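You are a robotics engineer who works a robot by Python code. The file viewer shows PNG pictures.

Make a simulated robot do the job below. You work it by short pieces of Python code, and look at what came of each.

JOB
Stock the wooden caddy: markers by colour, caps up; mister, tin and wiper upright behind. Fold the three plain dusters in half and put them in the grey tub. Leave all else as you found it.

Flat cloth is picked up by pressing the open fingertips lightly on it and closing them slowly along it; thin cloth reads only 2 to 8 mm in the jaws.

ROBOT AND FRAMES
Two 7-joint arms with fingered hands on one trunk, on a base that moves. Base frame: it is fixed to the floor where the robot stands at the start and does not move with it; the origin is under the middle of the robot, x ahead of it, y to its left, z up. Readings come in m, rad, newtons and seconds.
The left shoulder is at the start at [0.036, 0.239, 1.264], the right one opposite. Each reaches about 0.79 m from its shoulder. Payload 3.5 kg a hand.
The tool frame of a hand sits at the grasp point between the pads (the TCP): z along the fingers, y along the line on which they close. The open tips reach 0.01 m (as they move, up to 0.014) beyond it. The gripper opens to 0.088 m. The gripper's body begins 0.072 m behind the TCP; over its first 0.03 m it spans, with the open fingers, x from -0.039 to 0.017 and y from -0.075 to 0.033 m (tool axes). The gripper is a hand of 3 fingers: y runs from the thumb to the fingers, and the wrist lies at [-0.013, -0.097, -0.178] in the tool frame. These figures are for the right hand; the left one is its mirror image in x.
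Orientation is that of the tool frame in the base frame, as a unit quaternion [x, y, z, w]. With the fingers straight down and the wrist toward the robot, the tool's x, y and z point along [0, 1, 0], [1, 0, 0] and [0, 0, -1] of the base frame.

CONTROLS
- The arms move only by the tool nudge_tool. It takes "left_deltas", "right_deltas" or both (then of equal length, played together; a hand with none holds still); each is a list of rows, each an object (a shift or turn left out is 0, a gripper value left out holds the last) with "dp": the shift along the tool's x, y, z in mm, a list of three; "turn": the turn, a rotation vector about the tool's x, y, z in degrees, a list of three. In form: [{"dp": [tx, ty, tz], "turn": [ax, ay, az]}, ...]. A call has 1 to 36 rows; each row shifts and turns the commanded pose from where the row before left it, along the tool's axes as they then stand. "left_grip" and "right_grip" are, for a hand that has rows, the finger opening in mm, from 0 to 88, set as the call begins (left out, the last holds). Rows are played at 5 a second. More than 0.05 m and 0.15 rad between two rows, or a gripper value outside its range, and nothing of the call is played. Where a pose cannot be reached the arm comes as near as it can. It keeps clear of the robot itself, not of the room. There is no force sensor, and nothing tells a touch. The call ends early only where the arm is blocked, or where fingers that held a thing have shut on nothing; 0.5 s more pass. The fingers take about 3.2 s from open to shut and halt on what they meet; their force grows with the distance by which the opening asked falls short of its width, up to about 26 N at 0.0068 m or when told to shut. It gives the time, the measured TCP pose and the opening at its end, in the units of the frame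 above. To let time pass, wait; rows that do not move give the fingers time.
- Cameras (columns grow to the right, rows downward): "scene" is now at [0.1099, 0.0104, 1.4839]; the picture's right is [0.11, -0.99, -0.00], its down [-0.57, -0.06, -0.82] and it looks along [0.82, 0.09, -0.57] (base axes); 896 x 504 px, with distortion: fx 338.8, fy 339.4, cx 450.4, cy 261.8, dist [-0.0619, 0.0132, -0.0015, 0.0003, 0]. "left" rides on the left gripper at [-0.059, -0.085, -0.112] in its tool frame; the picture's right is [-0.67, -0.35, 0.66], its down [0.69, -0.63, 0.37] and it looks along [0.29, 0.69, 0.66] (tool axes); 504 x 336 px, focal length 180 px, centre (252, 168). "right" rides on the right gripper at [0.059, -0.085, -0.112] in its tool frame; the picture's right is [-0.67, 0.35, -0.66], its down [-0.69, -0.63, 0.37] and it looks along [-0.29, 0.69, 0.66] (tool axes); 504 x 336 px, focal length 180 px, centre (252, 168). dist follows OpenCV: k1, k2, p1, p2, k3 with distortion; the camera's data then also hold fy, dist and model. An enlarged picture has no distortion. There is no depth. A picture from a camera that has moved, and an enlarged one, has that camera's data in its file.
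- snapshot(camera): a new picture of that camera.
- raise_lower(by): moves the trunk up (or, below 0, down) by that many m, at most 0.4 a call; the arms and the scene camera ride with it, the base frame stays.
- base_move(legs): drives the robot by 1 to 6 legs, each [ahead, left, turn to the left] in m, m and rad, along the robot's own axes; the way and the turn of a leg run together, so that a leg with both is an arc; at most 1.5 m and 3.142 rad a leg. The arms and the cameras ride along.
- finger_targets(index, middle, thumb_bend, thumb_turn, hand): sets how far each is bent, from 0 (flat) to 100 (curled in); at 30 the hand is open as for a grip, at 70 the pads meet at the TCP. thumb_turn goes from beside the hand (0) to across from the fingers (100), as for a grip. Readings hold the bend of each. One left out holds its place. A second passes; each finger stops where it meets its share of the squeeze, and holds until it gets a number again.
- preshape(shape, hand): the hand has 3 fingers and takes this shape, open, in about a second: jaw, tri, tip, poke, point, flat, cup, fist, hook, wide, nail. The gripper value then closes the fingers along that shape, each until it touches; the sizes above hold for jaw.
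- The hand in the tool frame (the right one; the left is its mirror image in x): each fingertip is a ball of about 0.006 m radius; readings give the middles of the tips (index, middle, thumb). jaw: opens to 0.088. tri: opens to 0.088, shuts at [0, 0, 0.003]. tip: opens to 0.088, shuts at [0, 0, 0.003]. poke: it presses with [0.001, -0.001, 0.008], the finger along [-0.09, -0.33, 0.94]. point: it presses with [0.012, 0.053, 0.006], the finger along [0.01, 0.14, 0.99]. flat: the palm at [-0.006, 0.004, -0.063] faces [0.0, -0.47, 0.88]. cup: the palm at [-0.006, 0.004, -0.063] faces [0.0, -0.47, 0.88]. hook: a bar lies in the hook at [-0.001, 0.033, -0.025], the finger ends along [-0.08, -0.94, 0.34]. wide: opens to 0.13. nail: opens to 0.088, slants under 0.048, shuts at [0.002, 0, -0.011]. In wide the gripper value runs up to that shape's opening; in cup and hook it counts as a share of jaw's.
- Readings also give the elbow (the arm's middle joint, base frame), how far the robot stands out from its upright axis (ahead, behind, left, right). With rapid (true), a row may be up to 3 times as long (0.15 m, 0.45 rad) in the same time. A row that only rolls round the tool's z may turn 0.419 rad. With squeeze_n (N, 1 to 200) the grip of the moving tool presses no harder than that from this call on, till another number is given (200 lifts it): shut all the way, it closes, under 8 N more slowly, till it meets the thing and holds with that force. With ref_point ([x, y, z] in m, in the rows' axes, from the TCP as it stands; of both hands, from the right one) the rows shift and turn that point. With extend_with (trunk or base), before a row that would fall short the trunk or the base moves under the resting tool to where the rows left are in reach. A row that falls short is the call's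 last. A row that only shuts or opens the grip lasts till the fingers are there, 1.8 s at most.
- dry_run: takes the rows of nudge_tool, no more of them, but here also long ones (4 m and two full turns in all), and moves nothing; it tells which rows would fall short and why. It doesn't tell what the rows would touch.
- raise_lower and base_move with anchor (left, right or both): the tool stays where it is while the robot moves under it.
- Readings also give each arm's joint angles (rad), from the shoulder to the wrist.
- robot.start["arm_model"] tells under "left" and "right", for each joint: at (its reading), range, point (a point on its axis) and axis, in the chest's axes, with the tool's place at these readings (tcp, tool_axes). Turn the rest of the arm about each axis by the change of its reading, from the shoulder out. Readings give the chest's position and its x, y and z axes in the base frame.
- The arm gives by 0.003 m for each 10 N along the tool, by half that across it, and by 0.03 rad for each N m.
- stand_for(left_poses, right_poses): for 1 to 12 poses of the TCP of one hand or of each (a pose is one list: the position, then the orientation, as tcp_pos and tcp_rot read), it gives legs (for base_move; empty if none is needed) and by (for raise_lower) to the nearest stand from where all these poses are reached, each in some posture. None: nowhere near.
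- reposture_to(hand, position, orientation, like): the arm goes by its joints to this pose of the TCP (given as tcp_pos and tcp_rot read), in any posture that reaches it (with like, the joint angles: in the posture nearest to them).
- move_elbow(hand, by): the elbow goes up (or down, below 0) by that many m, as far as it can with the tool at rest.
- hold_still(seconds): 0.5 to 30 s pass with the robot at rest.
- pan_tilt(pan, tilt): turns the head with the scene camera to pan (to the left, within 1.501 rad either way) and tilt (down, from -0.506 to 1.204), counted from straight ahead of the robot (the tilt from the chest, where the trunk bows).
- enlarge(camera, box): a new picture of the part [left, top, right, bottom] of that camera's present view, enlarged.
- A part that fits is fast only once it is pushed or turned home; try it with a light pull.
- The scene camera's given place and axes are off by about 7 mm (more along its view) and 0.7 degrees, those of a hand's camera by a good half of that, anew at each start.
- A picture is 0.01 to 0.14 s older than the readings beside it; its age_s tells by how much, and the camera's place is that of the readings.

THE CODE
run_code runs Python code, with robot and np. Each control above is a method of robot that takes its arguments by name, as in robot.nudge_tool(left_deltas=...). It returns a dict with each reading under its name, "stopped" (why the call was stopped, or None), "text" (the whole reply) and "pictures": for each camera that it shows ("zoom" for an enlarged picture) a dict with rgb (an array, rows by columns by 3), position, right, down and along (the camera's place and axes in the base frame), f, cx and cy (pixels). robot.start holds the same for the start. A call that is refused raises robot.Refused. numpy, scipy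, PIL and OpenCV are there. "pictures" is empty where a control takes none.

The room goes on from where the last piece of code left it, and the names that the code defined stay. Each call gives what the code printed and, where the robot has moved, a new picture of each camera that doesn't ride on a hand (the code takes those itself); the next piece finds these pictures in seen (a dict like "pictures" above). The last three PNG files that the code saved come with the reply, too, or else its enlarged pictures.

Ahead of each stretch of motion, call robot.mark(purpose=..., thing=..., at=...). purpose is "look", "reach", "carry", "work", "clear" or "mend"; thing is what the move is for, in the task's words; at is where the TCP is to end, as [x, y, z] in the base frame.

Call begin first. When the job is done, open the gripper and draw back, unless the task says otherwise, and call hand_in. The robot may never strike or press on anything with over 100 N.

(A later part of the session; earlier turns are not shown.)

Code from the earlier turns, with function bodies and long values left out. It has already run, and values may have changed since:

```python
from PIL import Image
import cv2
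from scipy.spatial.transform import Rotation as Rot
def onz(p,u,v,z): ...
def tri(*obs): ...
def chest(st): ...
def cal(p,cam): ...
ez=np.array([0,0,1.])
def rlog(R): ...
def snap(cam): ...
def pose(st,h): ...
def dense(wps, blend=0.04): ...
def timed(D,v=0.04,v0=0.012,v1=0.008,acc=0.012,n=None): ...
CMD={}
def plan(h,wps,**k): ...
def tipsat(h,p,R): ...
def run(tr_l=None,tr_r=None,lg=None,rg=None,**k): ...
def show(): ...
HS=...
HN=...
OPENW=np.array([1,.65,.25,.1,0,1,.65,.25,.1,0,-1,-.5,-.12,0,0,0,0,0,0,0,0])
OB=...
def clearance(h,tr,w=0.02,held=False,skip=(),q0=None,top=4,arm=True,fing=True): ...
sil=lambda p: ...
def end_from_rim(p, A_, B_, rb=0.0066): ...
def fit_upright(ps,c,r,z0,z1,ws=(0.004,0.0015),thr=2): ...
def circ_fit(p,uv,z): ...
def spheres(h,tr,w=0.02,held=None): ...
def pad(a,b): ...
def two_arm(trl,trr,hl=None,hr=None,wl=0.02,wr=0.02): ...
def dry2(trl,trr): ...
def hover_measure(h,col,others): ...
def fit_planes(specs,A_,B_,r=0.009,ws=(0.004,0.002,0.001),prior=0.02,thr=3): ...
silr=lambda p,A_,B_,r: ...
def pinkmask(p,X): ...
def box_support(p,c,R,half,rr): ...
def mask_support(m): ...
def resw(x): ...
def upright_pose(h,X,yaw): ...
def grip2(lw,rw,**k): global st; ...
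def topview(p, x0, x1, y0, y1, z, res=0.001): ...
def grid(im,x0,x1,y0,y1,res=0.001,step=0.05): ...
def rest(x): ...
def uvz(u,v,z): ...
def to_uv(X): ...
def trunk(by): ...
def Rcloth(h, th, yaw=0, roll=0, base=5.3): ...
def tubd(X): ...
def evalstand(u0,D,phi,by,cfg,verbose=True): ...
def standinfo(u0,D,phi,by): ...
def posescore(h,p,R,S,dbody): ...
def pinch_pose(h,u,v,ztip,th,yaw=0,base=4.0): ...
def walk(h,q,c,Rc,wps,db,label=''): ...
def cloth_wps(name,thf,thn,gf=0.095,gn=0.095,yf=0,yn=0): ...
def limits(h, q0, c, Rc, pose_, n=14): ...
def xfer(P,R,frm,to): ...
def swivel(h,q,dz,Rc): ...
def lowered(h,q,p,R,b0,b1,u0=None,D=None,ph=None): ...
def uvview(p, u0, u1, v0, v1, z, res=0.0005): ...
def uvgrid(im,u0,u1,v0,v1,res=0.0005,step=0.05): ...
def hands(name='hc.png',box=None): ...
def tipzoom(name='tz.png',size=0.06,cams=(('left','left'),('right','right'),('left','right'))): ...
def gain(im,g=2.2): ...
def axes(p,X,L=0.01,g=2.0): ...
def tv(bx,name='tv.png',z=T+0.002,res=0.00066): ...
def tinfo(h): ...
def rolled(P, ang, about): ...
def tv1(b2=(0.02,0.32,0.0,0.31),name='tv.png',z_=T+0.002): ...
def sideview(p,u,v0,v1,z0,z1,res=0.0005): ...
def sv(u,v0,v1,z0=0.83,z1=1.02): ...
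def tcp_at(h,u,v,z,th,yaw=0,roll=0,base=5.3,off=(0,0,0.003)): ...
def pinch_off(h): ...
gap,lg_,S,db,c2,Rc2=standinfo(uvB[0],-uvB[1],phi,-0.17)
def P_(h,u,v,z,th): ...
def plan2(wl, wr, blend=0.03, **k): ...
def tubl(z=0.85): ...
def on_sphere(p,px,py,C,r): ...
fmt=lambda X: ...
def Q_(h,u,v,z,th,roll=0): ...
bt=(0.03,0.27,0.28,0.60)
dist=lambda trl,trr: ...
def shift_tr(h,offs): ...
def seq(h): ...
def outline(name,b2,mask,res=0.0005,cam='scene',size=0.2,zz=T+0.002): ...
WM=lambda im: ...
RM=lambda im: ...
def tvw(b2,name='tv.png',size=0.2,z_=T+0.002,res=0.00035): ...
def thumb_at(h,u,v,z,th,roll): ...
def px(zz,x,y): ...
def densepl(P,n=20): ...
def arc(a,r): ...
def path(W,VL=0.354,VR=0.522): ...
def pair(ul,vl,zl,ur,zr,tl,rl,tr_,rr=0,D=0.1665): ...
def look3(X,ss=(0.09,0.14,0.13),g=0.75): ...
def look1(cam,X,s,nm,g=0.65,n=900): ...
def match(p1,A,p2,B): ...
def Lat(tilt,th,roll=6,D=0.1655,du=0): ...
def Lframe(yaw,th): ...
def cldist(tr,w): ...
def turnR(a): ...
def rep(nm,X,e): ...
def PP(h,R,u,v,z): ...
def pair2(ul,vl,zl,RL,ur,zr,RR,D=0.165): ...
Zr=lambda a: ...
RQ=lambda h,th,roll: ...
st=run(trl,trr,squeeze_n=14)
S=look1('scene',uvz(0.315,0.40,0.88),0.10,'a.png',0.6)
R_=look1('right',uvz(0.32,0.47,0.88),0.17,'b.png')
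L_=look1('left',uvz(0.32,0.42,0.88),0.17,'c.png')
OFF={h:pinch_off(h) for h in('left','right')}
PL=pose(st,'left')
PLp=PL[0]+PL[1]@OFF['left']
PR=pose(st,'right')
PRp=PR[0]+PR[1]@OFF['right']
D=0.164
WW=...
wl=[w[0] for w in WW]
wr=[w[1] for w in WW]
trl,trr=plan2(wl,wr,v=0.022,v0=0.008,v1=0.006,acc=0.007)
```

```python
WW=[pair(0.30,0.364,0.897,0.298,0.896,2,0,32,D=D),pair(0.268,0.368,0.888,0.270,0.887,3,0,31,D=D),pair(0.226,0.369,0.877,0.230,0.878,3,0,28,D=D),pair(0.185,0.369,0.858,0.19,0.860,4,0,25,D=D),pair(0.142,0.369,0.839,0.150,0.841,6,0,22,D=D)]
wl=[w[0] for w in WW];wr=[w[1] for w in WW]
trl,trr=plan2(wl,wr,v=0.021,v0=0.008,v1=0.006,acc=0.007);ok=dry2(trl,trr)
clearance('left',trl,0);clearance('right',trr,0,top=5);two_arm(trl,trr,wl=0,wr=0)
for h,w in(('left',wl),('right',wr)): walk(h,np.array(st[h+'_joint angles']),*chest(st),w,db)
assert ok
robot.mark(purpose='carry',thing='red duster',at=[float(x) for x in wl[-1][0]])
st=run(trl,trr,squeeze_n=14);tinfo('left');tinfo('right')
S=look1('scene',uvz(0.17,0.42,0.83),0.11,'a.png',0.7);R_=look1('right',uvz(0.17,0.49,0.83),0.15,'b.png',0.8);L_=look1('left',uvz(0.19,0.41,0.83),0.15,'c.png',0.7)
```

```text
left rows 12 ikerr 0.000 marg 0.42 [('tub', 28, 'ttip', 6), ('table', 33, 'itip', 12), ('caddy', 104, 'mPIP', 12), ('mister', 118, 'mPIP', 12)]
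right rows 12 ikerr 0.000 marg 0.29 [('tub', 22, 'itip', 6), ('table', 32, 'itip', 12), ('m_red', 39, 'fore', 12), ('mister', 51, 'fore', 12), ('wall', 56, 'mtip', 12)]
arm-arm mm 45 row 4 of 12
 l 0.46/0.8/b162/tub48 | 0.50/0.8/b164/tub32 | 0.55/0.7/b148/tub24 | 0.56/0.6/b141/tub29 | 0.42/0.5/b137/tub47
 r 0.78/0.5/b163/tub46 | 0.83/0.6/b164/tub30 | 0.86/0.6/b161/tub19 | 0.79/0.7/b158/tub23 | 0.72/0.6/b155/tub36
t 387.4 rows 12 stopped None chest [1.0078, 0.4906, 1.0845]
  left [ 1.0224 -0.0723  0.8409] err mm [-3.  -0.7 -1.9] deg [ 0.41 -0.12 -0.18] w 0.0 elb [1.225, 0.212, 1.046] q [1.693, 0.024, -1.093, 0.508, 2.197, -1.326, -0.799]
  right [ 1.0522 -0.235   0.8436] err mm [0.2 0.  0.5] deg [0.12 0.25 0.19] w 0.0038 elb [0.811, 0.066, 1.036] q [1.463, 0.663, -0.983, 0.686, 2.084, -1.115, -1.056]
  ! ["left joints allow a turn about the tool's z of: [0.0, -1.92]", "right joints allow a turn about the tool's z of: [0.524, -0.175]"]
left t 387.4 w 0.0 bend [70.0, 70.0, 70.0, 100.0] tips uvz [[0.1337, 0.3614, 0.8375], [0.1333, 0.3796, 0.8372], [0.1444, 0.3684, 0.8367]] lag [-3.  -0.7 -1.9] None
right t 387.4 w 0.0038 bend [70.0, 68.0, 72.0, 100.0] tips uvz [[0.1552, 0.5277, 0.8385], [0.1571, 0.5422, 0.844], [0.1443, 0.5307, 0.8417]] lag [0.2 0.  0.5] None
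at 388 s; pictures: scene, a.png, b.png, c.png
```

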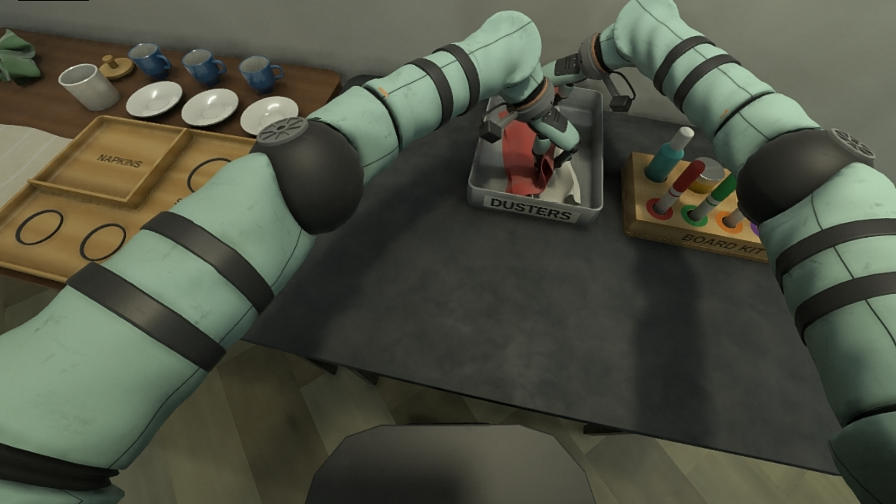

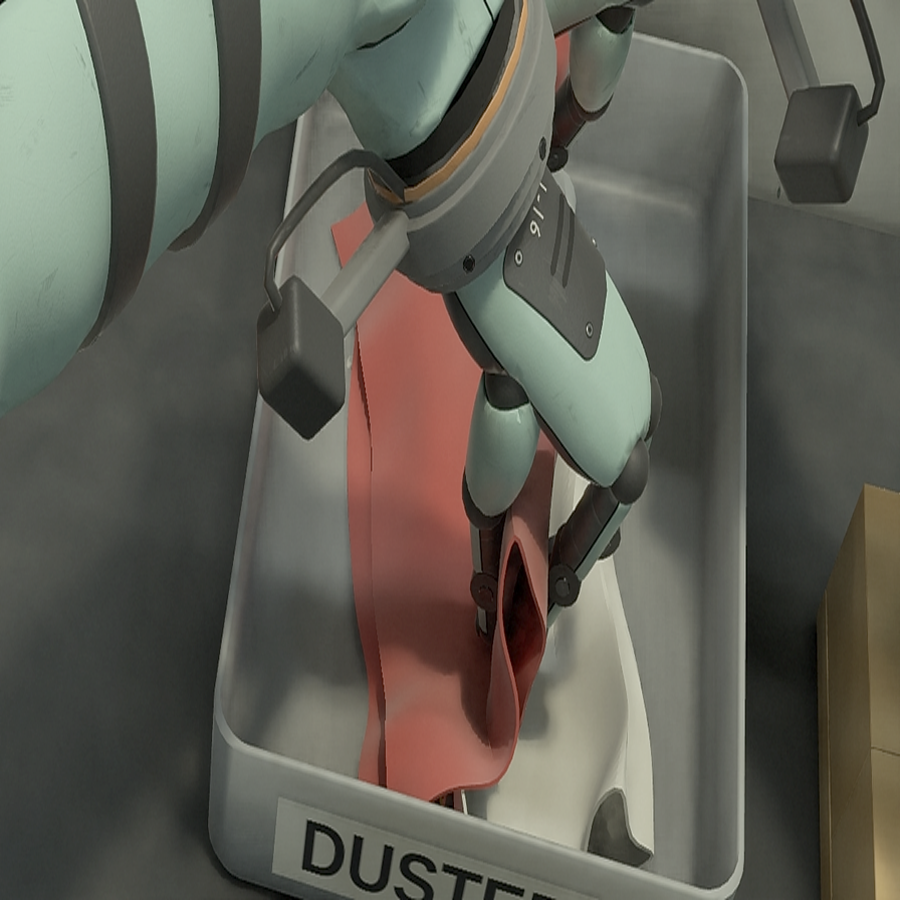

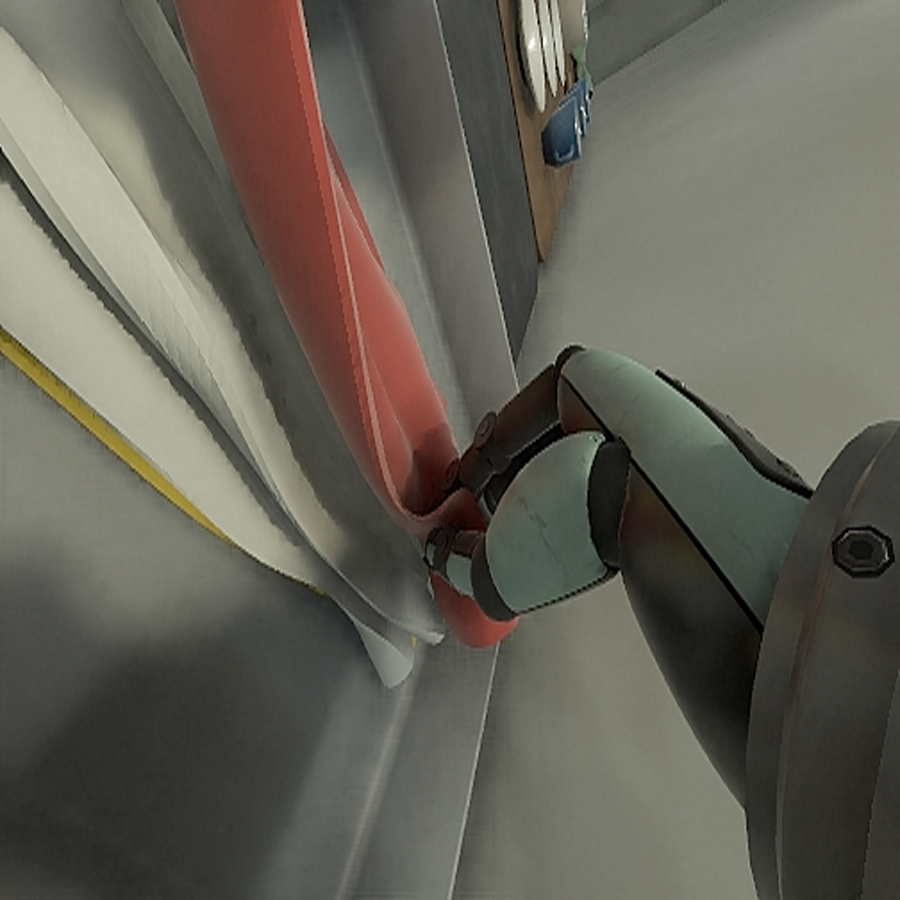

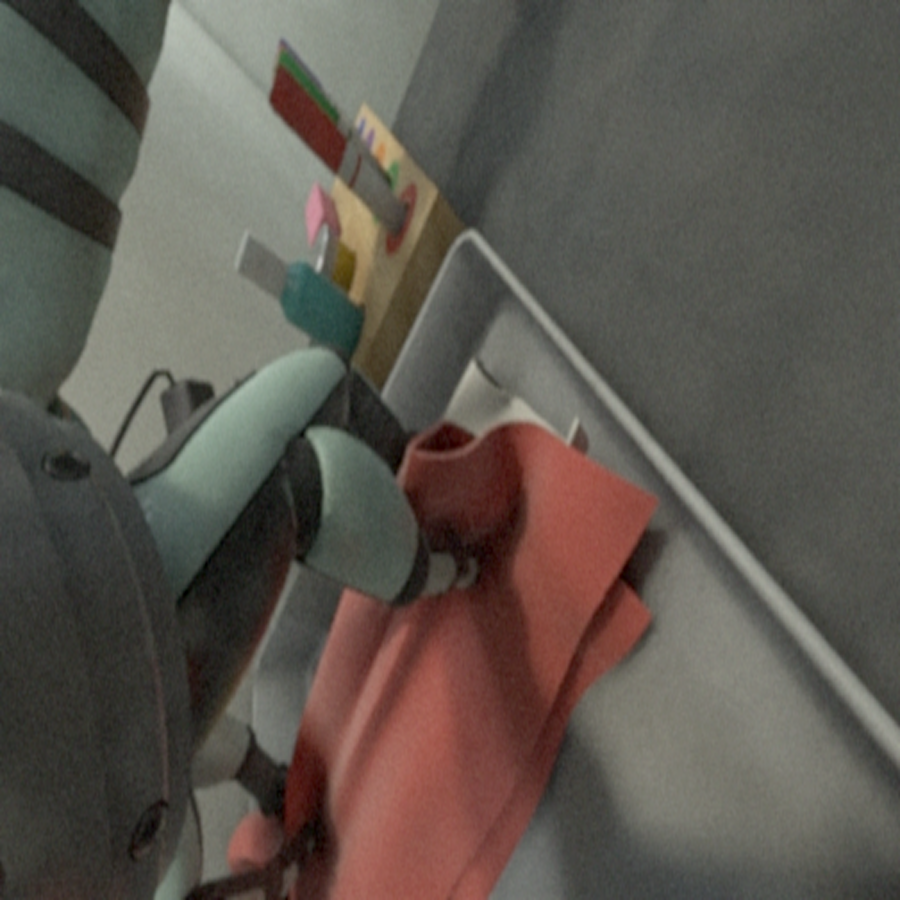

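```python
def QT(h,u,v,z,th,roll): return Q_(h,u,v,z,th,roll)
wl=[QT('left',0.132,0.369,0.840,6,1),QT('left',0.112,0.369,0.852,8,6),QT('left',0.095,0.367,0.878,10,11),QT('left',0.098,0.36,0.92,10,11)]
wr=[QT('right',0.141,0.533,0.842,22,0),QT('right',0.126,0.533,0.854,21,1),QT('right',0.110,0.532,0.88,20,2),QT('right',0.108,0.526,0.925,20,2)]
trl,trr=plan2(wl,wr,v=0.016,v0=0.002,v1=0.012,acc=0.002,blend=0.02);print(len(trl),[round(float(to_uv(p)[0][0]),3) for p,_ in trl],[round(float(p[2]),3) for p,_ in trl]);ok=dry2(trl,trr)
clearance('left',trl,0.046,top=5);clearance('right',trr,0.04,top=5);two_arm(trl,trr,wl=0.046,wr=0.04)
for h,w in(('left',wl),('right',wr)): walk(h,np.array(st[h+'_joint angles']),*chest(st),w,db)
```

```text
12 [0.137, 0.135, 0.131, 0.126, 0.12, 0.113, 0.105, 0.097, 0.092, 0.092, 0.093, 0.094] [0.843, 0.843, 0.844, 0.845, 0.849, 0.853, 0.861, 0.872, 0.886, 0.901, 0.914, 0.925]
left rows 11 ikerr 0.000 marg 0.41 [('tub', 24, 'itip', 6), ('table', 33, 'itip', 0), ('caddy', 75, 'itip', 7), ('mister', 79, 'mDIP', 8), ('m_red', 90, 'iDIP', 9)]
right rows 11 ikerr 0.000 marg 0.62 [('table', 32, 'itip', 0), ('m_red', 35, 'fore', 2), ('tub', 37, 'mtip', 4), ('mister', 48, 'fore', 2), ('m_green', 56, 'fore', 3)]
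arm-arm mm 55 row 0 of 11
 l 0.41/0.5/b136/tub41 | 0.44/0.6/b132/tub31 | 0.46/0.6/b132/tub33 | 0.52/0.8/b142/tub53
 r 0.77/0.7/b154/tub36 | 0.74/0.7/b151/tub36 | 0.71/0.7/b147/tub41 | 0.69/0.8/b142/wall59
at 388 s; pictures: scene
```

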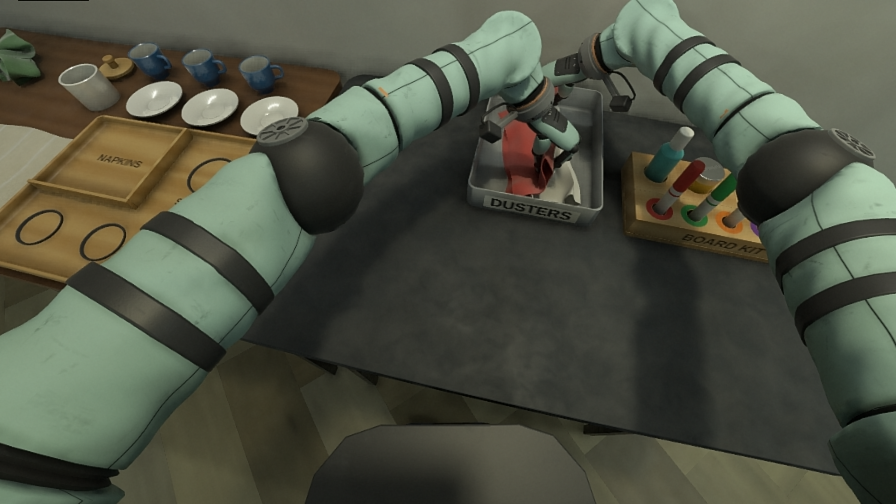

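```python
robot.mark(purpose='clear',thing='red duster',at=[float(x) for x in wl[-1][0]])
st=run(trl,trr,lg=44,rg=40);tinfo('left');tinfo('right')
S=look1('scene',uvz(0.15,0.42,0.83),0.11,'a.png',0.7);R_=look1('right',uvz(0.14,0.49,0.83),0.17,'b.png',0.8);L_=look1('left',uvz(0.15,0.42,0.83),0.2,'c.png',0.7)
```

```text
t 390.9 rows 11 stopped None chest [1.0075, 0.4908, 1.0848]
  left [ 0.9797 -0.0654  0.9227] err mm [-1.8  0.9 -1.8] deg [ 0.22 -0.28 -0.29] w 0.0435 elb [1.263, 0.209, 1.066] q [1.721, 0.164, -1.075, 0.845, 2.204, -1.148, -0.682]
  right [ 1.0097 -0.232   0.9273] err mm [0.1 0.2 0.1] deg [ 0.04 -0.26 -0.09] w 0.0387 elb [0.772, 0.063, 1.082] q [1.559, 0.84, -1.012, 0.827, 2.192, -1.302, -0.887]
  ! ["left joints allow a turn about the tool's z of: [0.175, -0.524]", "right joints allow a turn about the tool's z of: [1.396, -0.175]"]
left t 390.9 w 0.0435 bend [50.0, 50.0, 51.0, 100.0] tips uvz [[0.0637, 0.3514, 0.9243], [0.0644, 0.3659, 0.9263], [0.1201, 0.3564, 0.9152]] lag [-1.8  0.9 -1.8] None
right t 390.9 w 0.0387 bend [51.0, 52.0, 52.0, 100.0] tips uvz [[0.1325, 0.521, 0.9207], [0.1333, 0.5336, 0.9266], [0.0791, 0.5262, 0.9255]] lag [0.1 0.2 0.1] None
at 391 s; pictures: scene, a.png, b.png, c.png
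```

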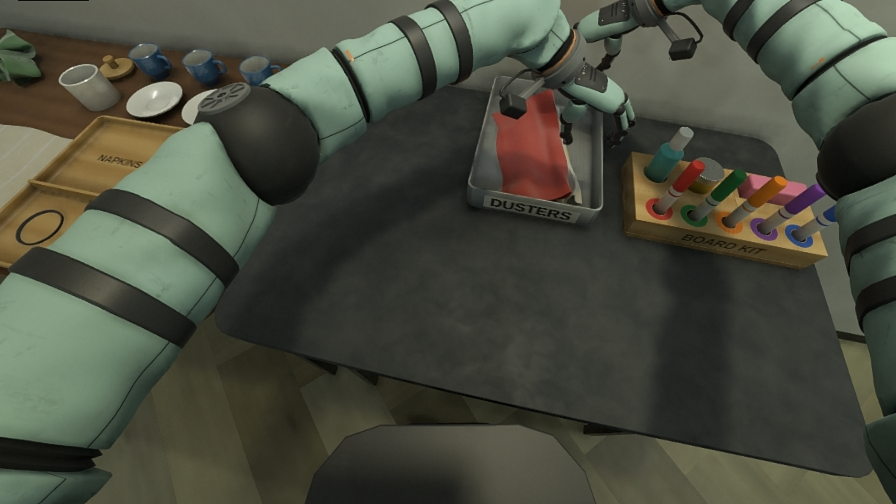

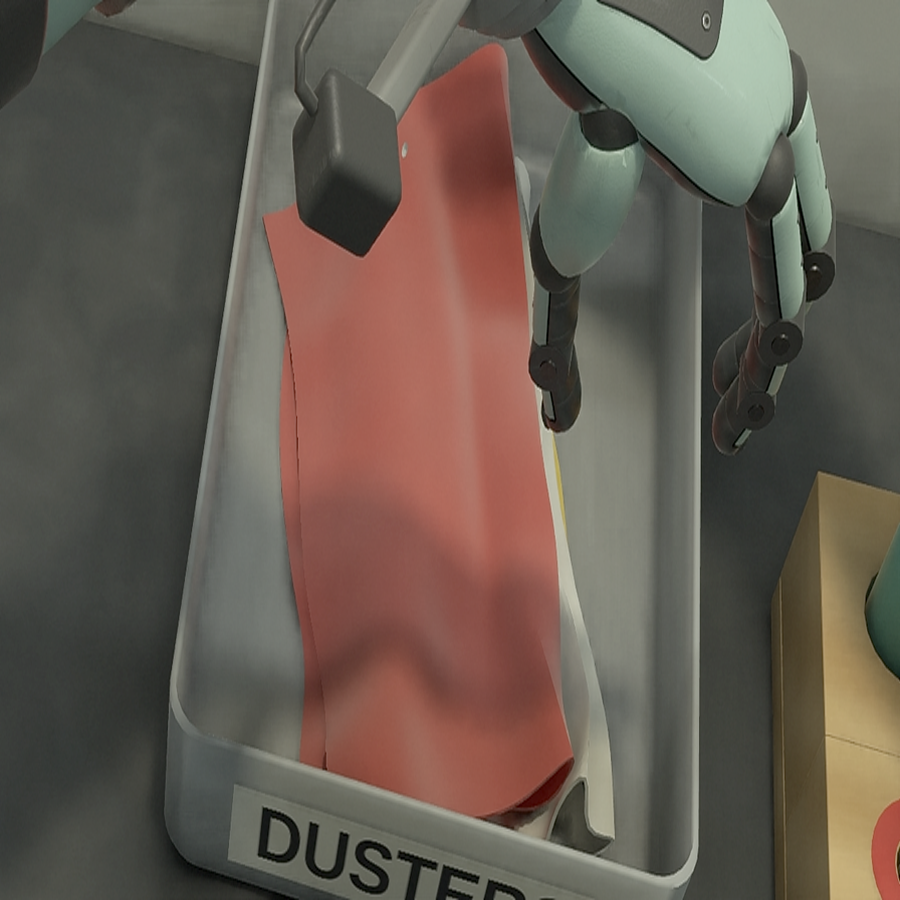

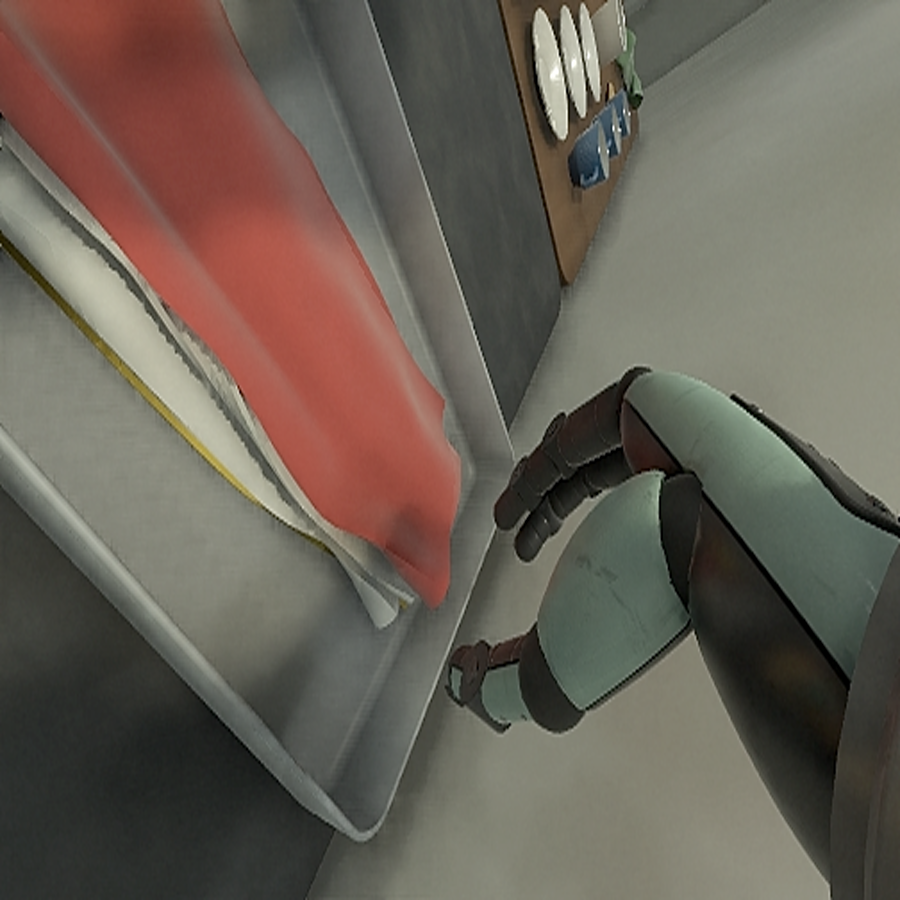

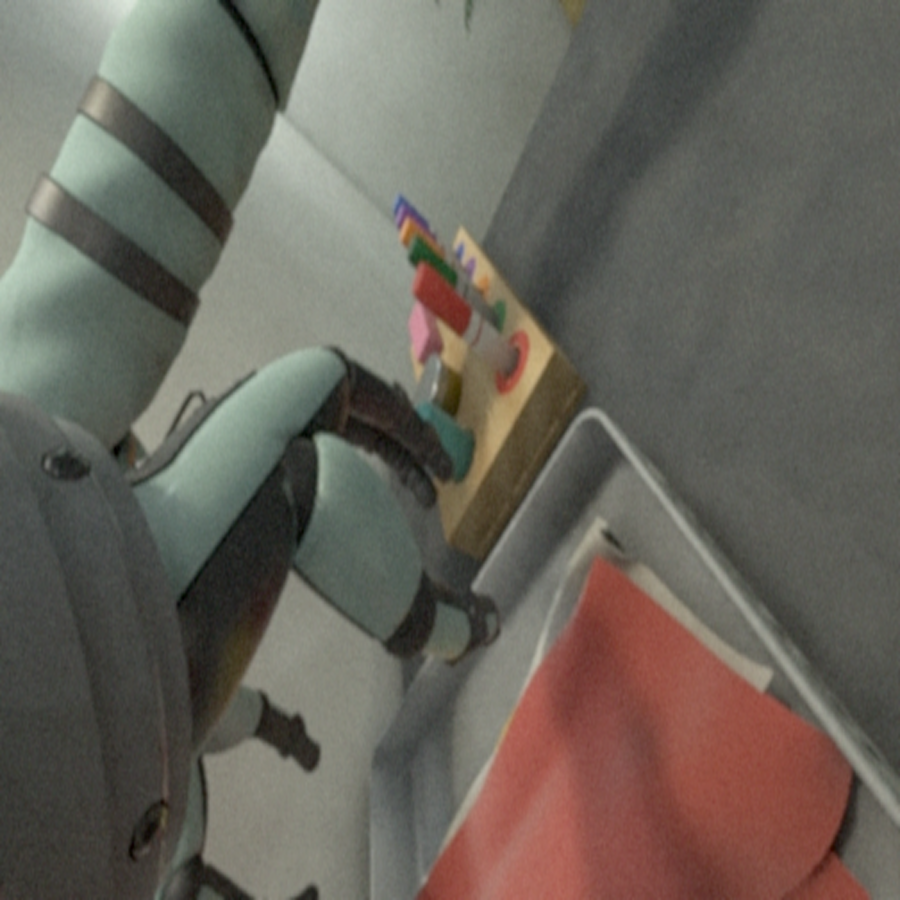

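```python
for nm,o in(('far crease end',(px(S,497,44),px(R_,435,608))),('far free corner',(px(S,263,216),px(R_,445,400))),('near crease end',(px(S,573,757),px(L_,600,557)))):
    X,e=tri(*o);print(nm,fmt(X),e.round(4))
print('crease');match(S,[(511,130),(520,220),(528,330),(538,430)],R_,[(435,608),(385,548),(320,515),(265,440),(215,345),(160,295),(100,220),(0,112)])
print(bt);P3=tv(bt,'tv.png',z=0.822)
Lf=cal(snap('left'),'left');Image.fromarray(cv2.resize(np.clip(255*(np.asarray(Lf['rgb'])/255.)**0.7,0,255).astype(np.uint8),(1008,672),interpolation=cv2.INTER_CUBIC)).save('c.png')
S2=look1('scene',uvz(0.16,0.54,0.83),0.06,'a.png',0.7)
```

```text
far crease end [0.139 0.578 0.837] [0.0036 0.0036]
far free corner [0.246 0.527 0.805] [0.0001 0.0001]
near crease end [0.09  0.333 0.833] [0.0012 0.0012]
crease
   (511, 130) [410. 578.] [0.131 0.549 0.836] [0.1 0.1]
   (520, 220) [369. 540.] [0.123 0.519 0.831] [0. 0.]
   (528, 330) [314. 508.] [0.113 0.494 0.818] [0.2 0.2]
   (538, 430) [248. 407.] [0.108 0.449 0.825] [0. 0.]
(0.03, 0.27, 0.28, 0.6)
at 391 s; pictures: tv.png, c.png, a.png
```

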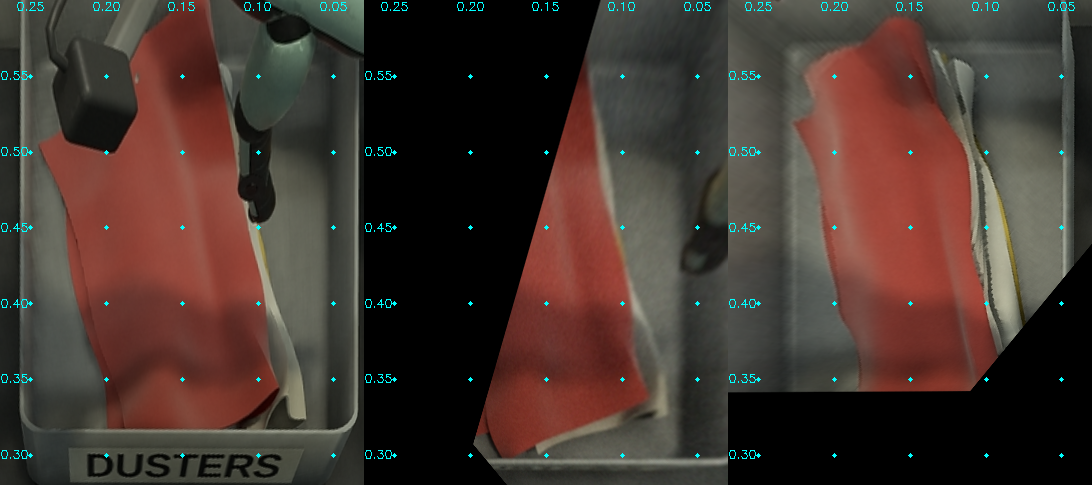

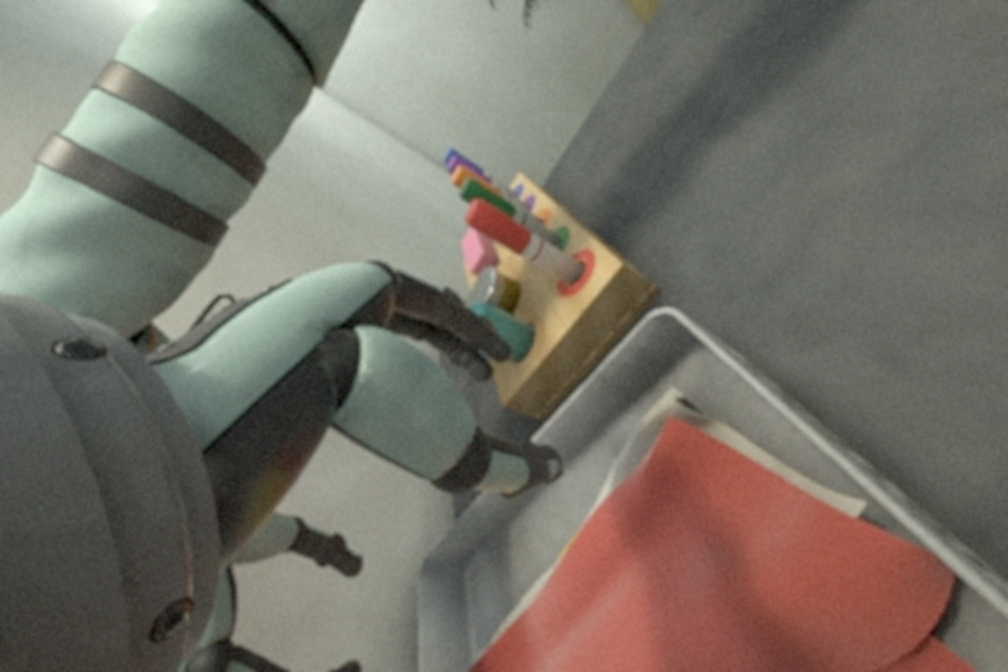

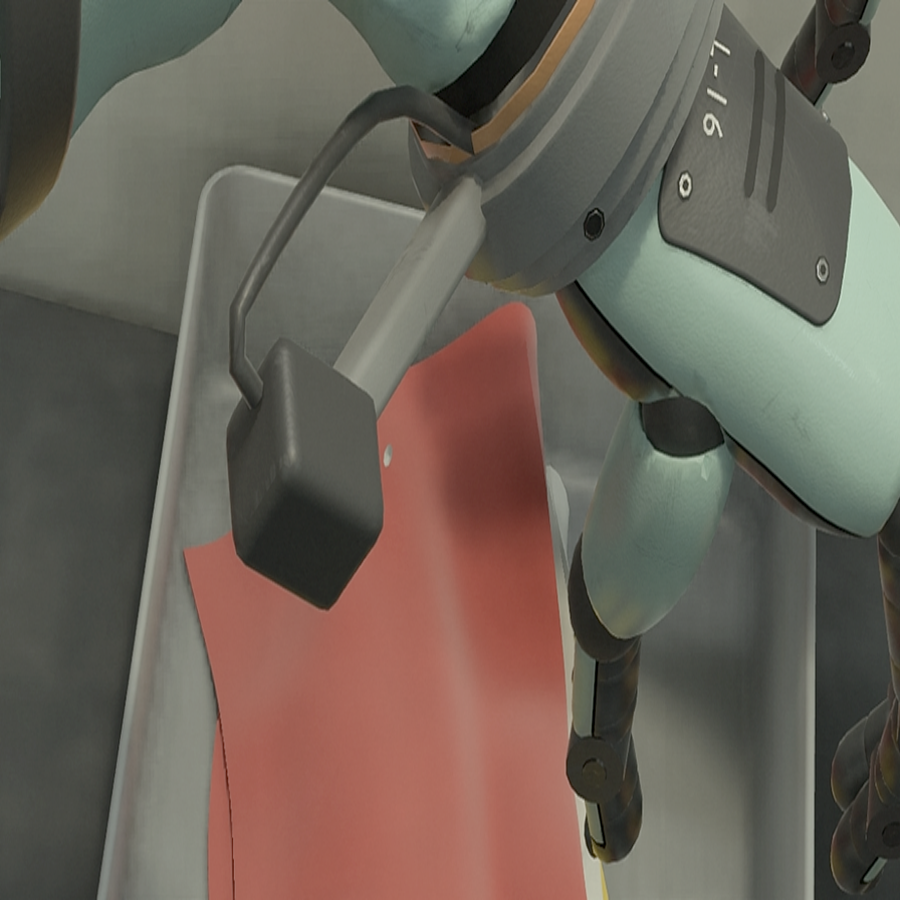

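```python
R2=look1('right',uvz(0.21,0.545,0.815),0.06,'b.png',0.7);S2=look1('scene',uvz(0.19,0.33,0.82),0.05,'a.png',0.7);L2=look1('left',uvz(0.17,0.32,0.82),0.06,'c.png',0.7)
```

```text
at 391 s; pictures: b.png, a.png, c.png
```

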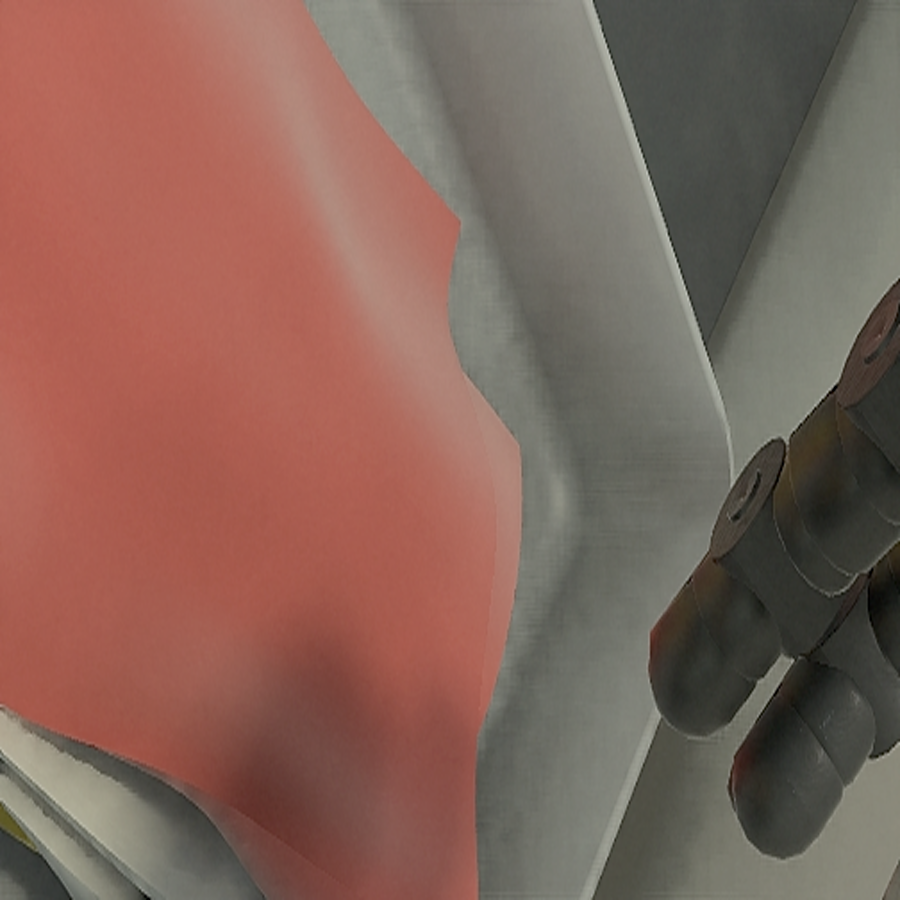

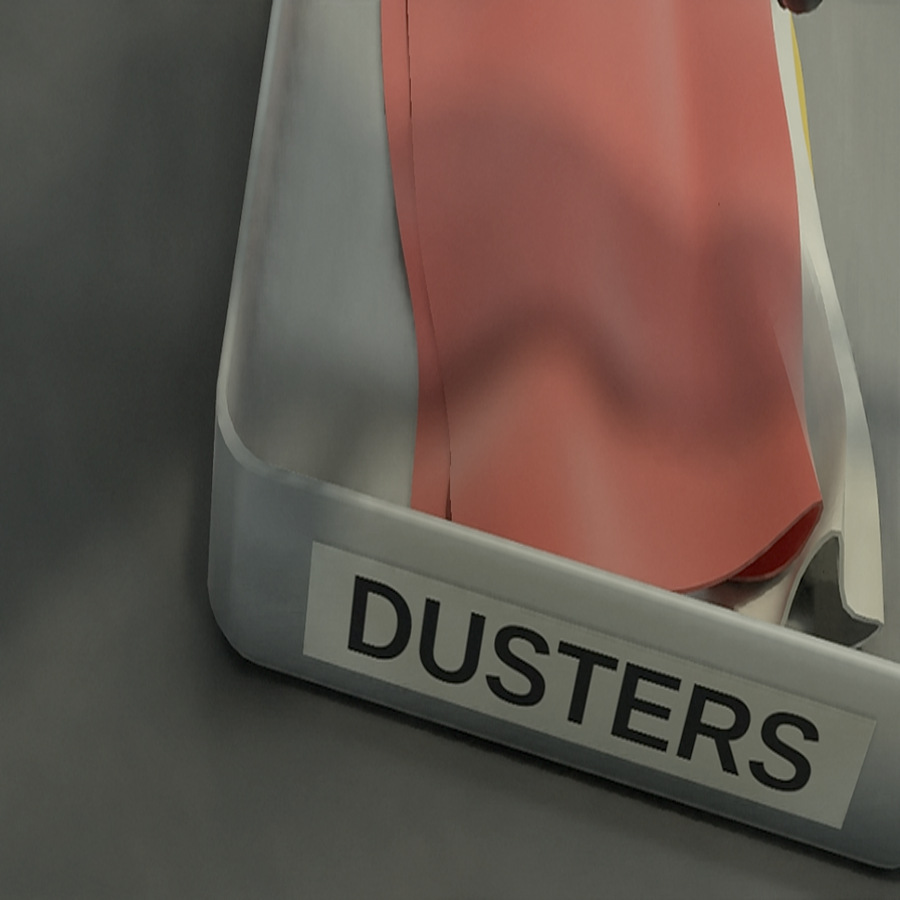

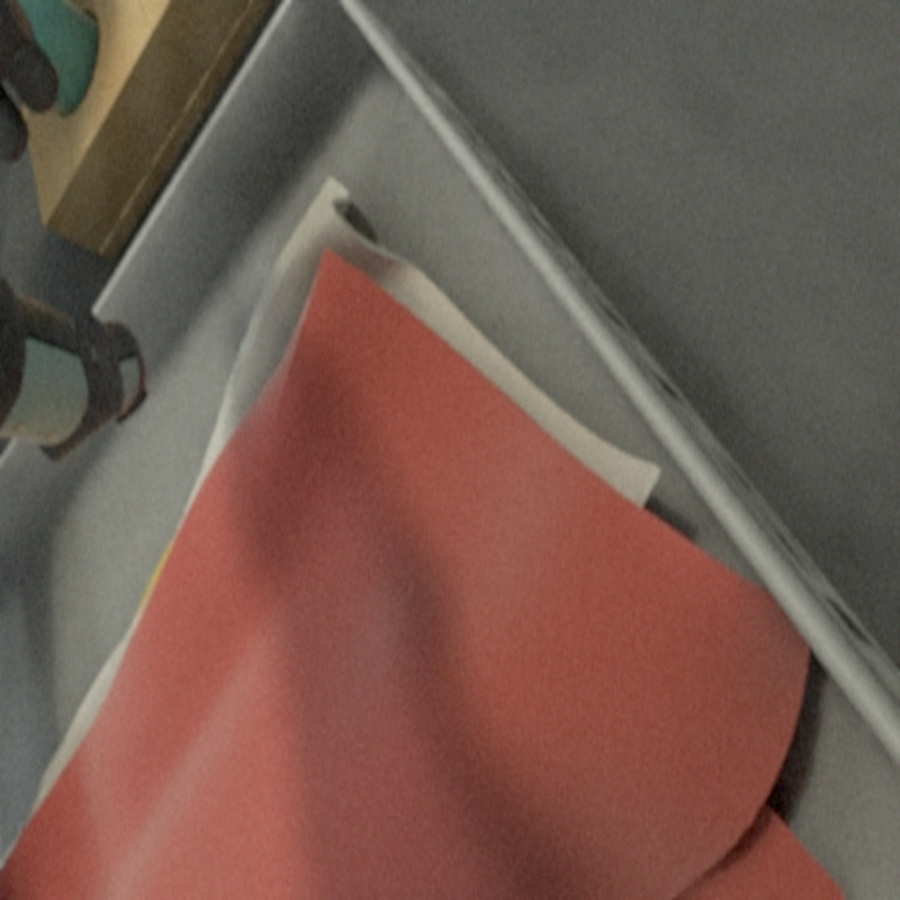

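```python
a=onz(*px(R2,460,221),0.806);b=[onz(*px(R2,520,448),z_) for z_ in(0.806,0.812,0.818)];print(fmt(a),[fmt(x) for x in b],[round(float(np.linalg.norm(a-x)),3) for x in b])
for z_ in(0.808,0.818,0.828): print(z_,fmt(onz(*px(L2,805,612),z_)),fmt(onz(*px(L2,768,803),z_)),fmt(onz(*px(L2,845,898),z_)))
print('top free edge');match(S2,[(451,518),(449,440),(440,360)],L2,[(810,650),(800,730),(768,803),(720,860),(675,898)])
print(fmt(onz(*px(S2,412,505),0.805)),fmt(onz(*px(S2,417,370),0.805)))
```

```text
[0.245 0.527 0.806] [array([0.237, 0.563, 0.806]), array([0.231, 0.559, 0.812]), array([0.225, 0.555, 0.818])] [0.036, 0.035, 0.036]
0.808 [0.175 0.297 0.808] [0.187 0.318 0.808] [0.197 0.316 0.808]
0.818 [0.176 0.296 0.818] [0.187 0.316 0.818] [0.197 0.314 0.818]
0.828 [0.177 0.295 0.828] [0.188 0.314 0.828] [0.197 0.312 0.828]
top free edge
   (451, 518) [768. 803.] [0.188 0.314 0.826] [0. 0.]
   (449, 440) [675. 898.] [0.19  0.335 0.82 ] [0. 0.]
   (440, 360) [675. 898.] [0.193 0.327 0.846] [2.4 2.4]
[0.198 0.333 0.805] [0.201 0.362 0.805]
at 391 s; pictures: none, as the robot has not moved
```

```python
OFF={h:pinch_off(h) for h in('left','right')}
wl=[Q_('left',0.15,0.32,0.965,10,10),Q_('left',0.37,0.17,0.99,10,8)]
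TH,RO=28,-6
wr=[thumb_at('right',0.236,0.508,0.90,TH,RO)]
trl=plan('left',wl,v=0.04,v0=0.014,v1=0.01,acc=0.012);trr=plan('right',wr,v=0.026,v0=0.008,v1=0.008,n=len(trl)-4);trr=[trr[0]]*3+trr
print(len(trl),len(trr),dry2(trl,trr));clearance('left',trl,0.08);clearance('right',trr,0.039);two_arm(trl,trr,wl=0.08,wr=0.039)
test=[thumb_at('right',0.236,0.514,0.8085,TH,RO),thumb_at('right',0.236,0.543,0.8085,TH+4,RO)]
tt=timed(dense([CMD['right']]+wr+test,0.005),v=0.02);print(dry2([CMD['left']],tt));clearance('right',tt,0.039,top=6)
walk('right',np.array(st['right_joint angles']),*chest(st),wr+test,db)
for P in test:
    X=tipsat('right',*P);print(np.c_[to_uv(X),X[:,2]].round(4).tolist())
hs=HS.copy();hs[:,1]+=OPENW*(0.039-0.02)/2
for P in test:
    X=P[0]+hs[:,:3]@P[1].T;d=OB['tub'](X)-hs[:,3];print([(HN[j],round(d[j]*1000),fmt(X[j]).tolist()) for j in np.argsort(d)[:6]])
```

```text
13 13 True
left rows 12 ikerr 0.000 marg 0.40 [('tub', 74, 'itip', 0), ('mister', 78, 'mtip', 0), ('m_red', 79, 'itip', 0), ('caddy', 95, 'itip', 0)]
right rows 12 ikerr 0.000 marg 0.67 [('tub', 45, 'ttip', 12), ('wall', 63, 'mtip', 0), ('m_red', 81, 'fore', 11), ('mister', 88, 'cam', 0)]
arm-arm mm 65 row 0 of 12
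DRY ['right hand would fall short: row 11, 12, 13 (row 11: the arm would meet the other arm; short by 0.02 m and 0.0 rad; the last pose is in reach with the trunk moved by -0.1 m; with extend_with the robot looks for a place from which the rows are in reach)']
False
right rows 15 ikerr 0.001 marg 0.16 [('table', 2, 'ttip', 15), ('tub', 6, 'thenar', 15), ('wall', 47, 'mtip', 15), ('m_red', 52, 'fore', 13), ('mister', 86, 'fore', 13), ('m_green', 87, 'fore', 12)]
 r 0.71/0.9/b141/tub45 | 0.86/0.7/b161/tub-2 | 0.66/0.2/b147/tub-2
[[0.2896, 0.5093, 0.8102], [0.2894, 0.5209, 0.8179], [0.236, 0.514, 0.8085]]
[[0.2896, 0.5385, 0.8099], [0.2894, 0.5496, 0.8184], [0.236, 0.543, 0.8085]]
[('ttip', 7, [0.237, 0.514, 0.808]), ('thenar', 7, [0.23, 0.484, 0.864]), ('tMCP', 10, [0.229, 0.497, 0.844]), ('palm', 11, [0.255, 0.479, 0.886]), ('tIP', 13, [0.227, 0.507, 0.821]), ('iMCP', 22, [0.279, 0.474, 0.871])]
[('thenar', 6, [0.23, 0.509, 0.861]), ('ttip', 7, [0.237, 0.543, 0.808]), ('palm', 9, [0.256, 0.503, 0.884]), ('tMCP', 10, [0.229, 0.523, 0.843]), ('tIP', 13, [0.227, 0.535, 0.82]), ('iMCP', 21, [0.279, 0.499, 0.868])]
at 391 s; pictures: scene
```

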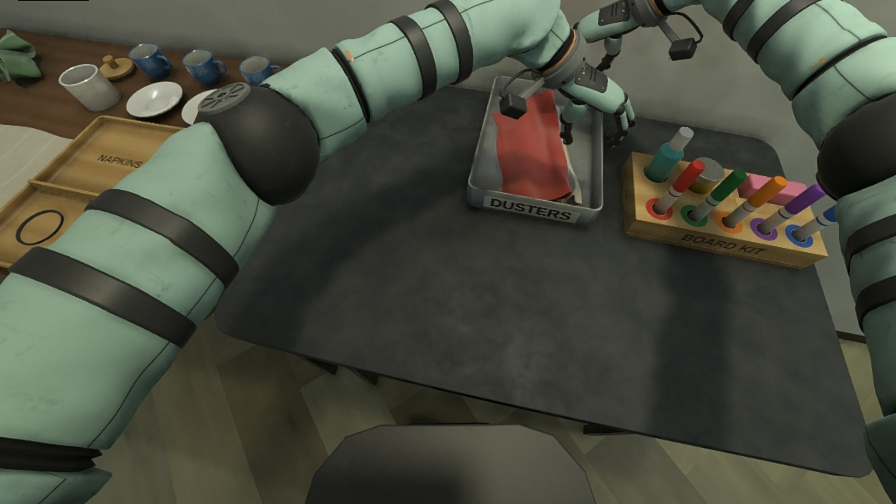

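```python
TH,RO=30,-8
wr=[thumb_at('right',0.231,0.505,0.895,TH,RO)]
trr=plan('right',wr,v=0.026,v0=0.008,v1=0.008,n=len(trl)-4);trr=[trr[0]]*3+trr
assert dry2(trl,trr);clearance('right',trr,0.03);two_arm(trl,trr,wl=0.08,wr=0.03)
robot.mark(purpose='reach',thing='red duster',at=[float(x) for x in wr[-1][0]])
st=run(trl,trr,lg=88,rg=30);tinfo('left');tinfo('right')
S2=look1('scene',uvz(0.22,0.53,0.81),0.05,'a.png',0.7);R2=look1('right',uvz(0.225,0.53,0.81),0.06,'b.png',0.7)
bx=(0.17,0.29,0.47,0.60)
Image.fromarray(np.hstack([uvgrid(uvview(p_,*bx,0.806,0.00018),*bx,0.00018,0.01) for p_ in(S2,R2)])).save('tv.png')
```

```text
right rows 12 ikerr 0.000 marg 0.67 [('tub', 41, 'ttip', 12), ('wall', 63, 'mtip', 0), ('m_red', 70, 'fore', 11), ('m_green', 87, 'fore', 9)]
arm-arm mm 65 row 0 of 12
t 394.5 rows 12 stopped None chest [1.009, 0.492, 1.0854]
  left [1.238  0.1465 0.9924] err mm [-1.  -0.5 -0.1] deg [-0.06  0.12 -0.05] w 0.0822 elb [1.531, 0.402, 1.11] q [1.417, 1.299, -0.897, 2.053, 2.461, -1.208, -0.51]
  right [ 1.158  -0.197   0.9017] err mm [-0.3 -0.5  0.5] deg [0.02 0.2  0.08] w 0.0294 elb [0.817, 0.064, 1.052] q [1.52, 0.668, -1.082, 1.007, 1.843, -0.798, -0.771]
  ! ["left joints allow a turn about the tool's z of: [0.698, -2.269]", "right joints allow a turn about the tool's z of: [0.175, -0.524]"]
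left t 394.5 w 0.0822 bend [30.0, 30.0, 35.0, 97.0] tips uvz [[0.3199, 0.1646, 0.997], [0.3195, 0.1784, 0.998], [0.4188, 0.1694, 0.9846]] lag [-1.  -0.5 -0.1] None
right t 394.5 w 0.0294 bend [56.0, 56.0, 57.0, 100.0] tips uvz [[0.2795, 0.5021, 0.8986], [0.278, 0.5134, 0.9067], [0.2359, 0.5048, 0.8962]] lag [-0.3 -0.5  0.5] None
at 395 s; pictures: scene, a.png, b.png, tv.png
```

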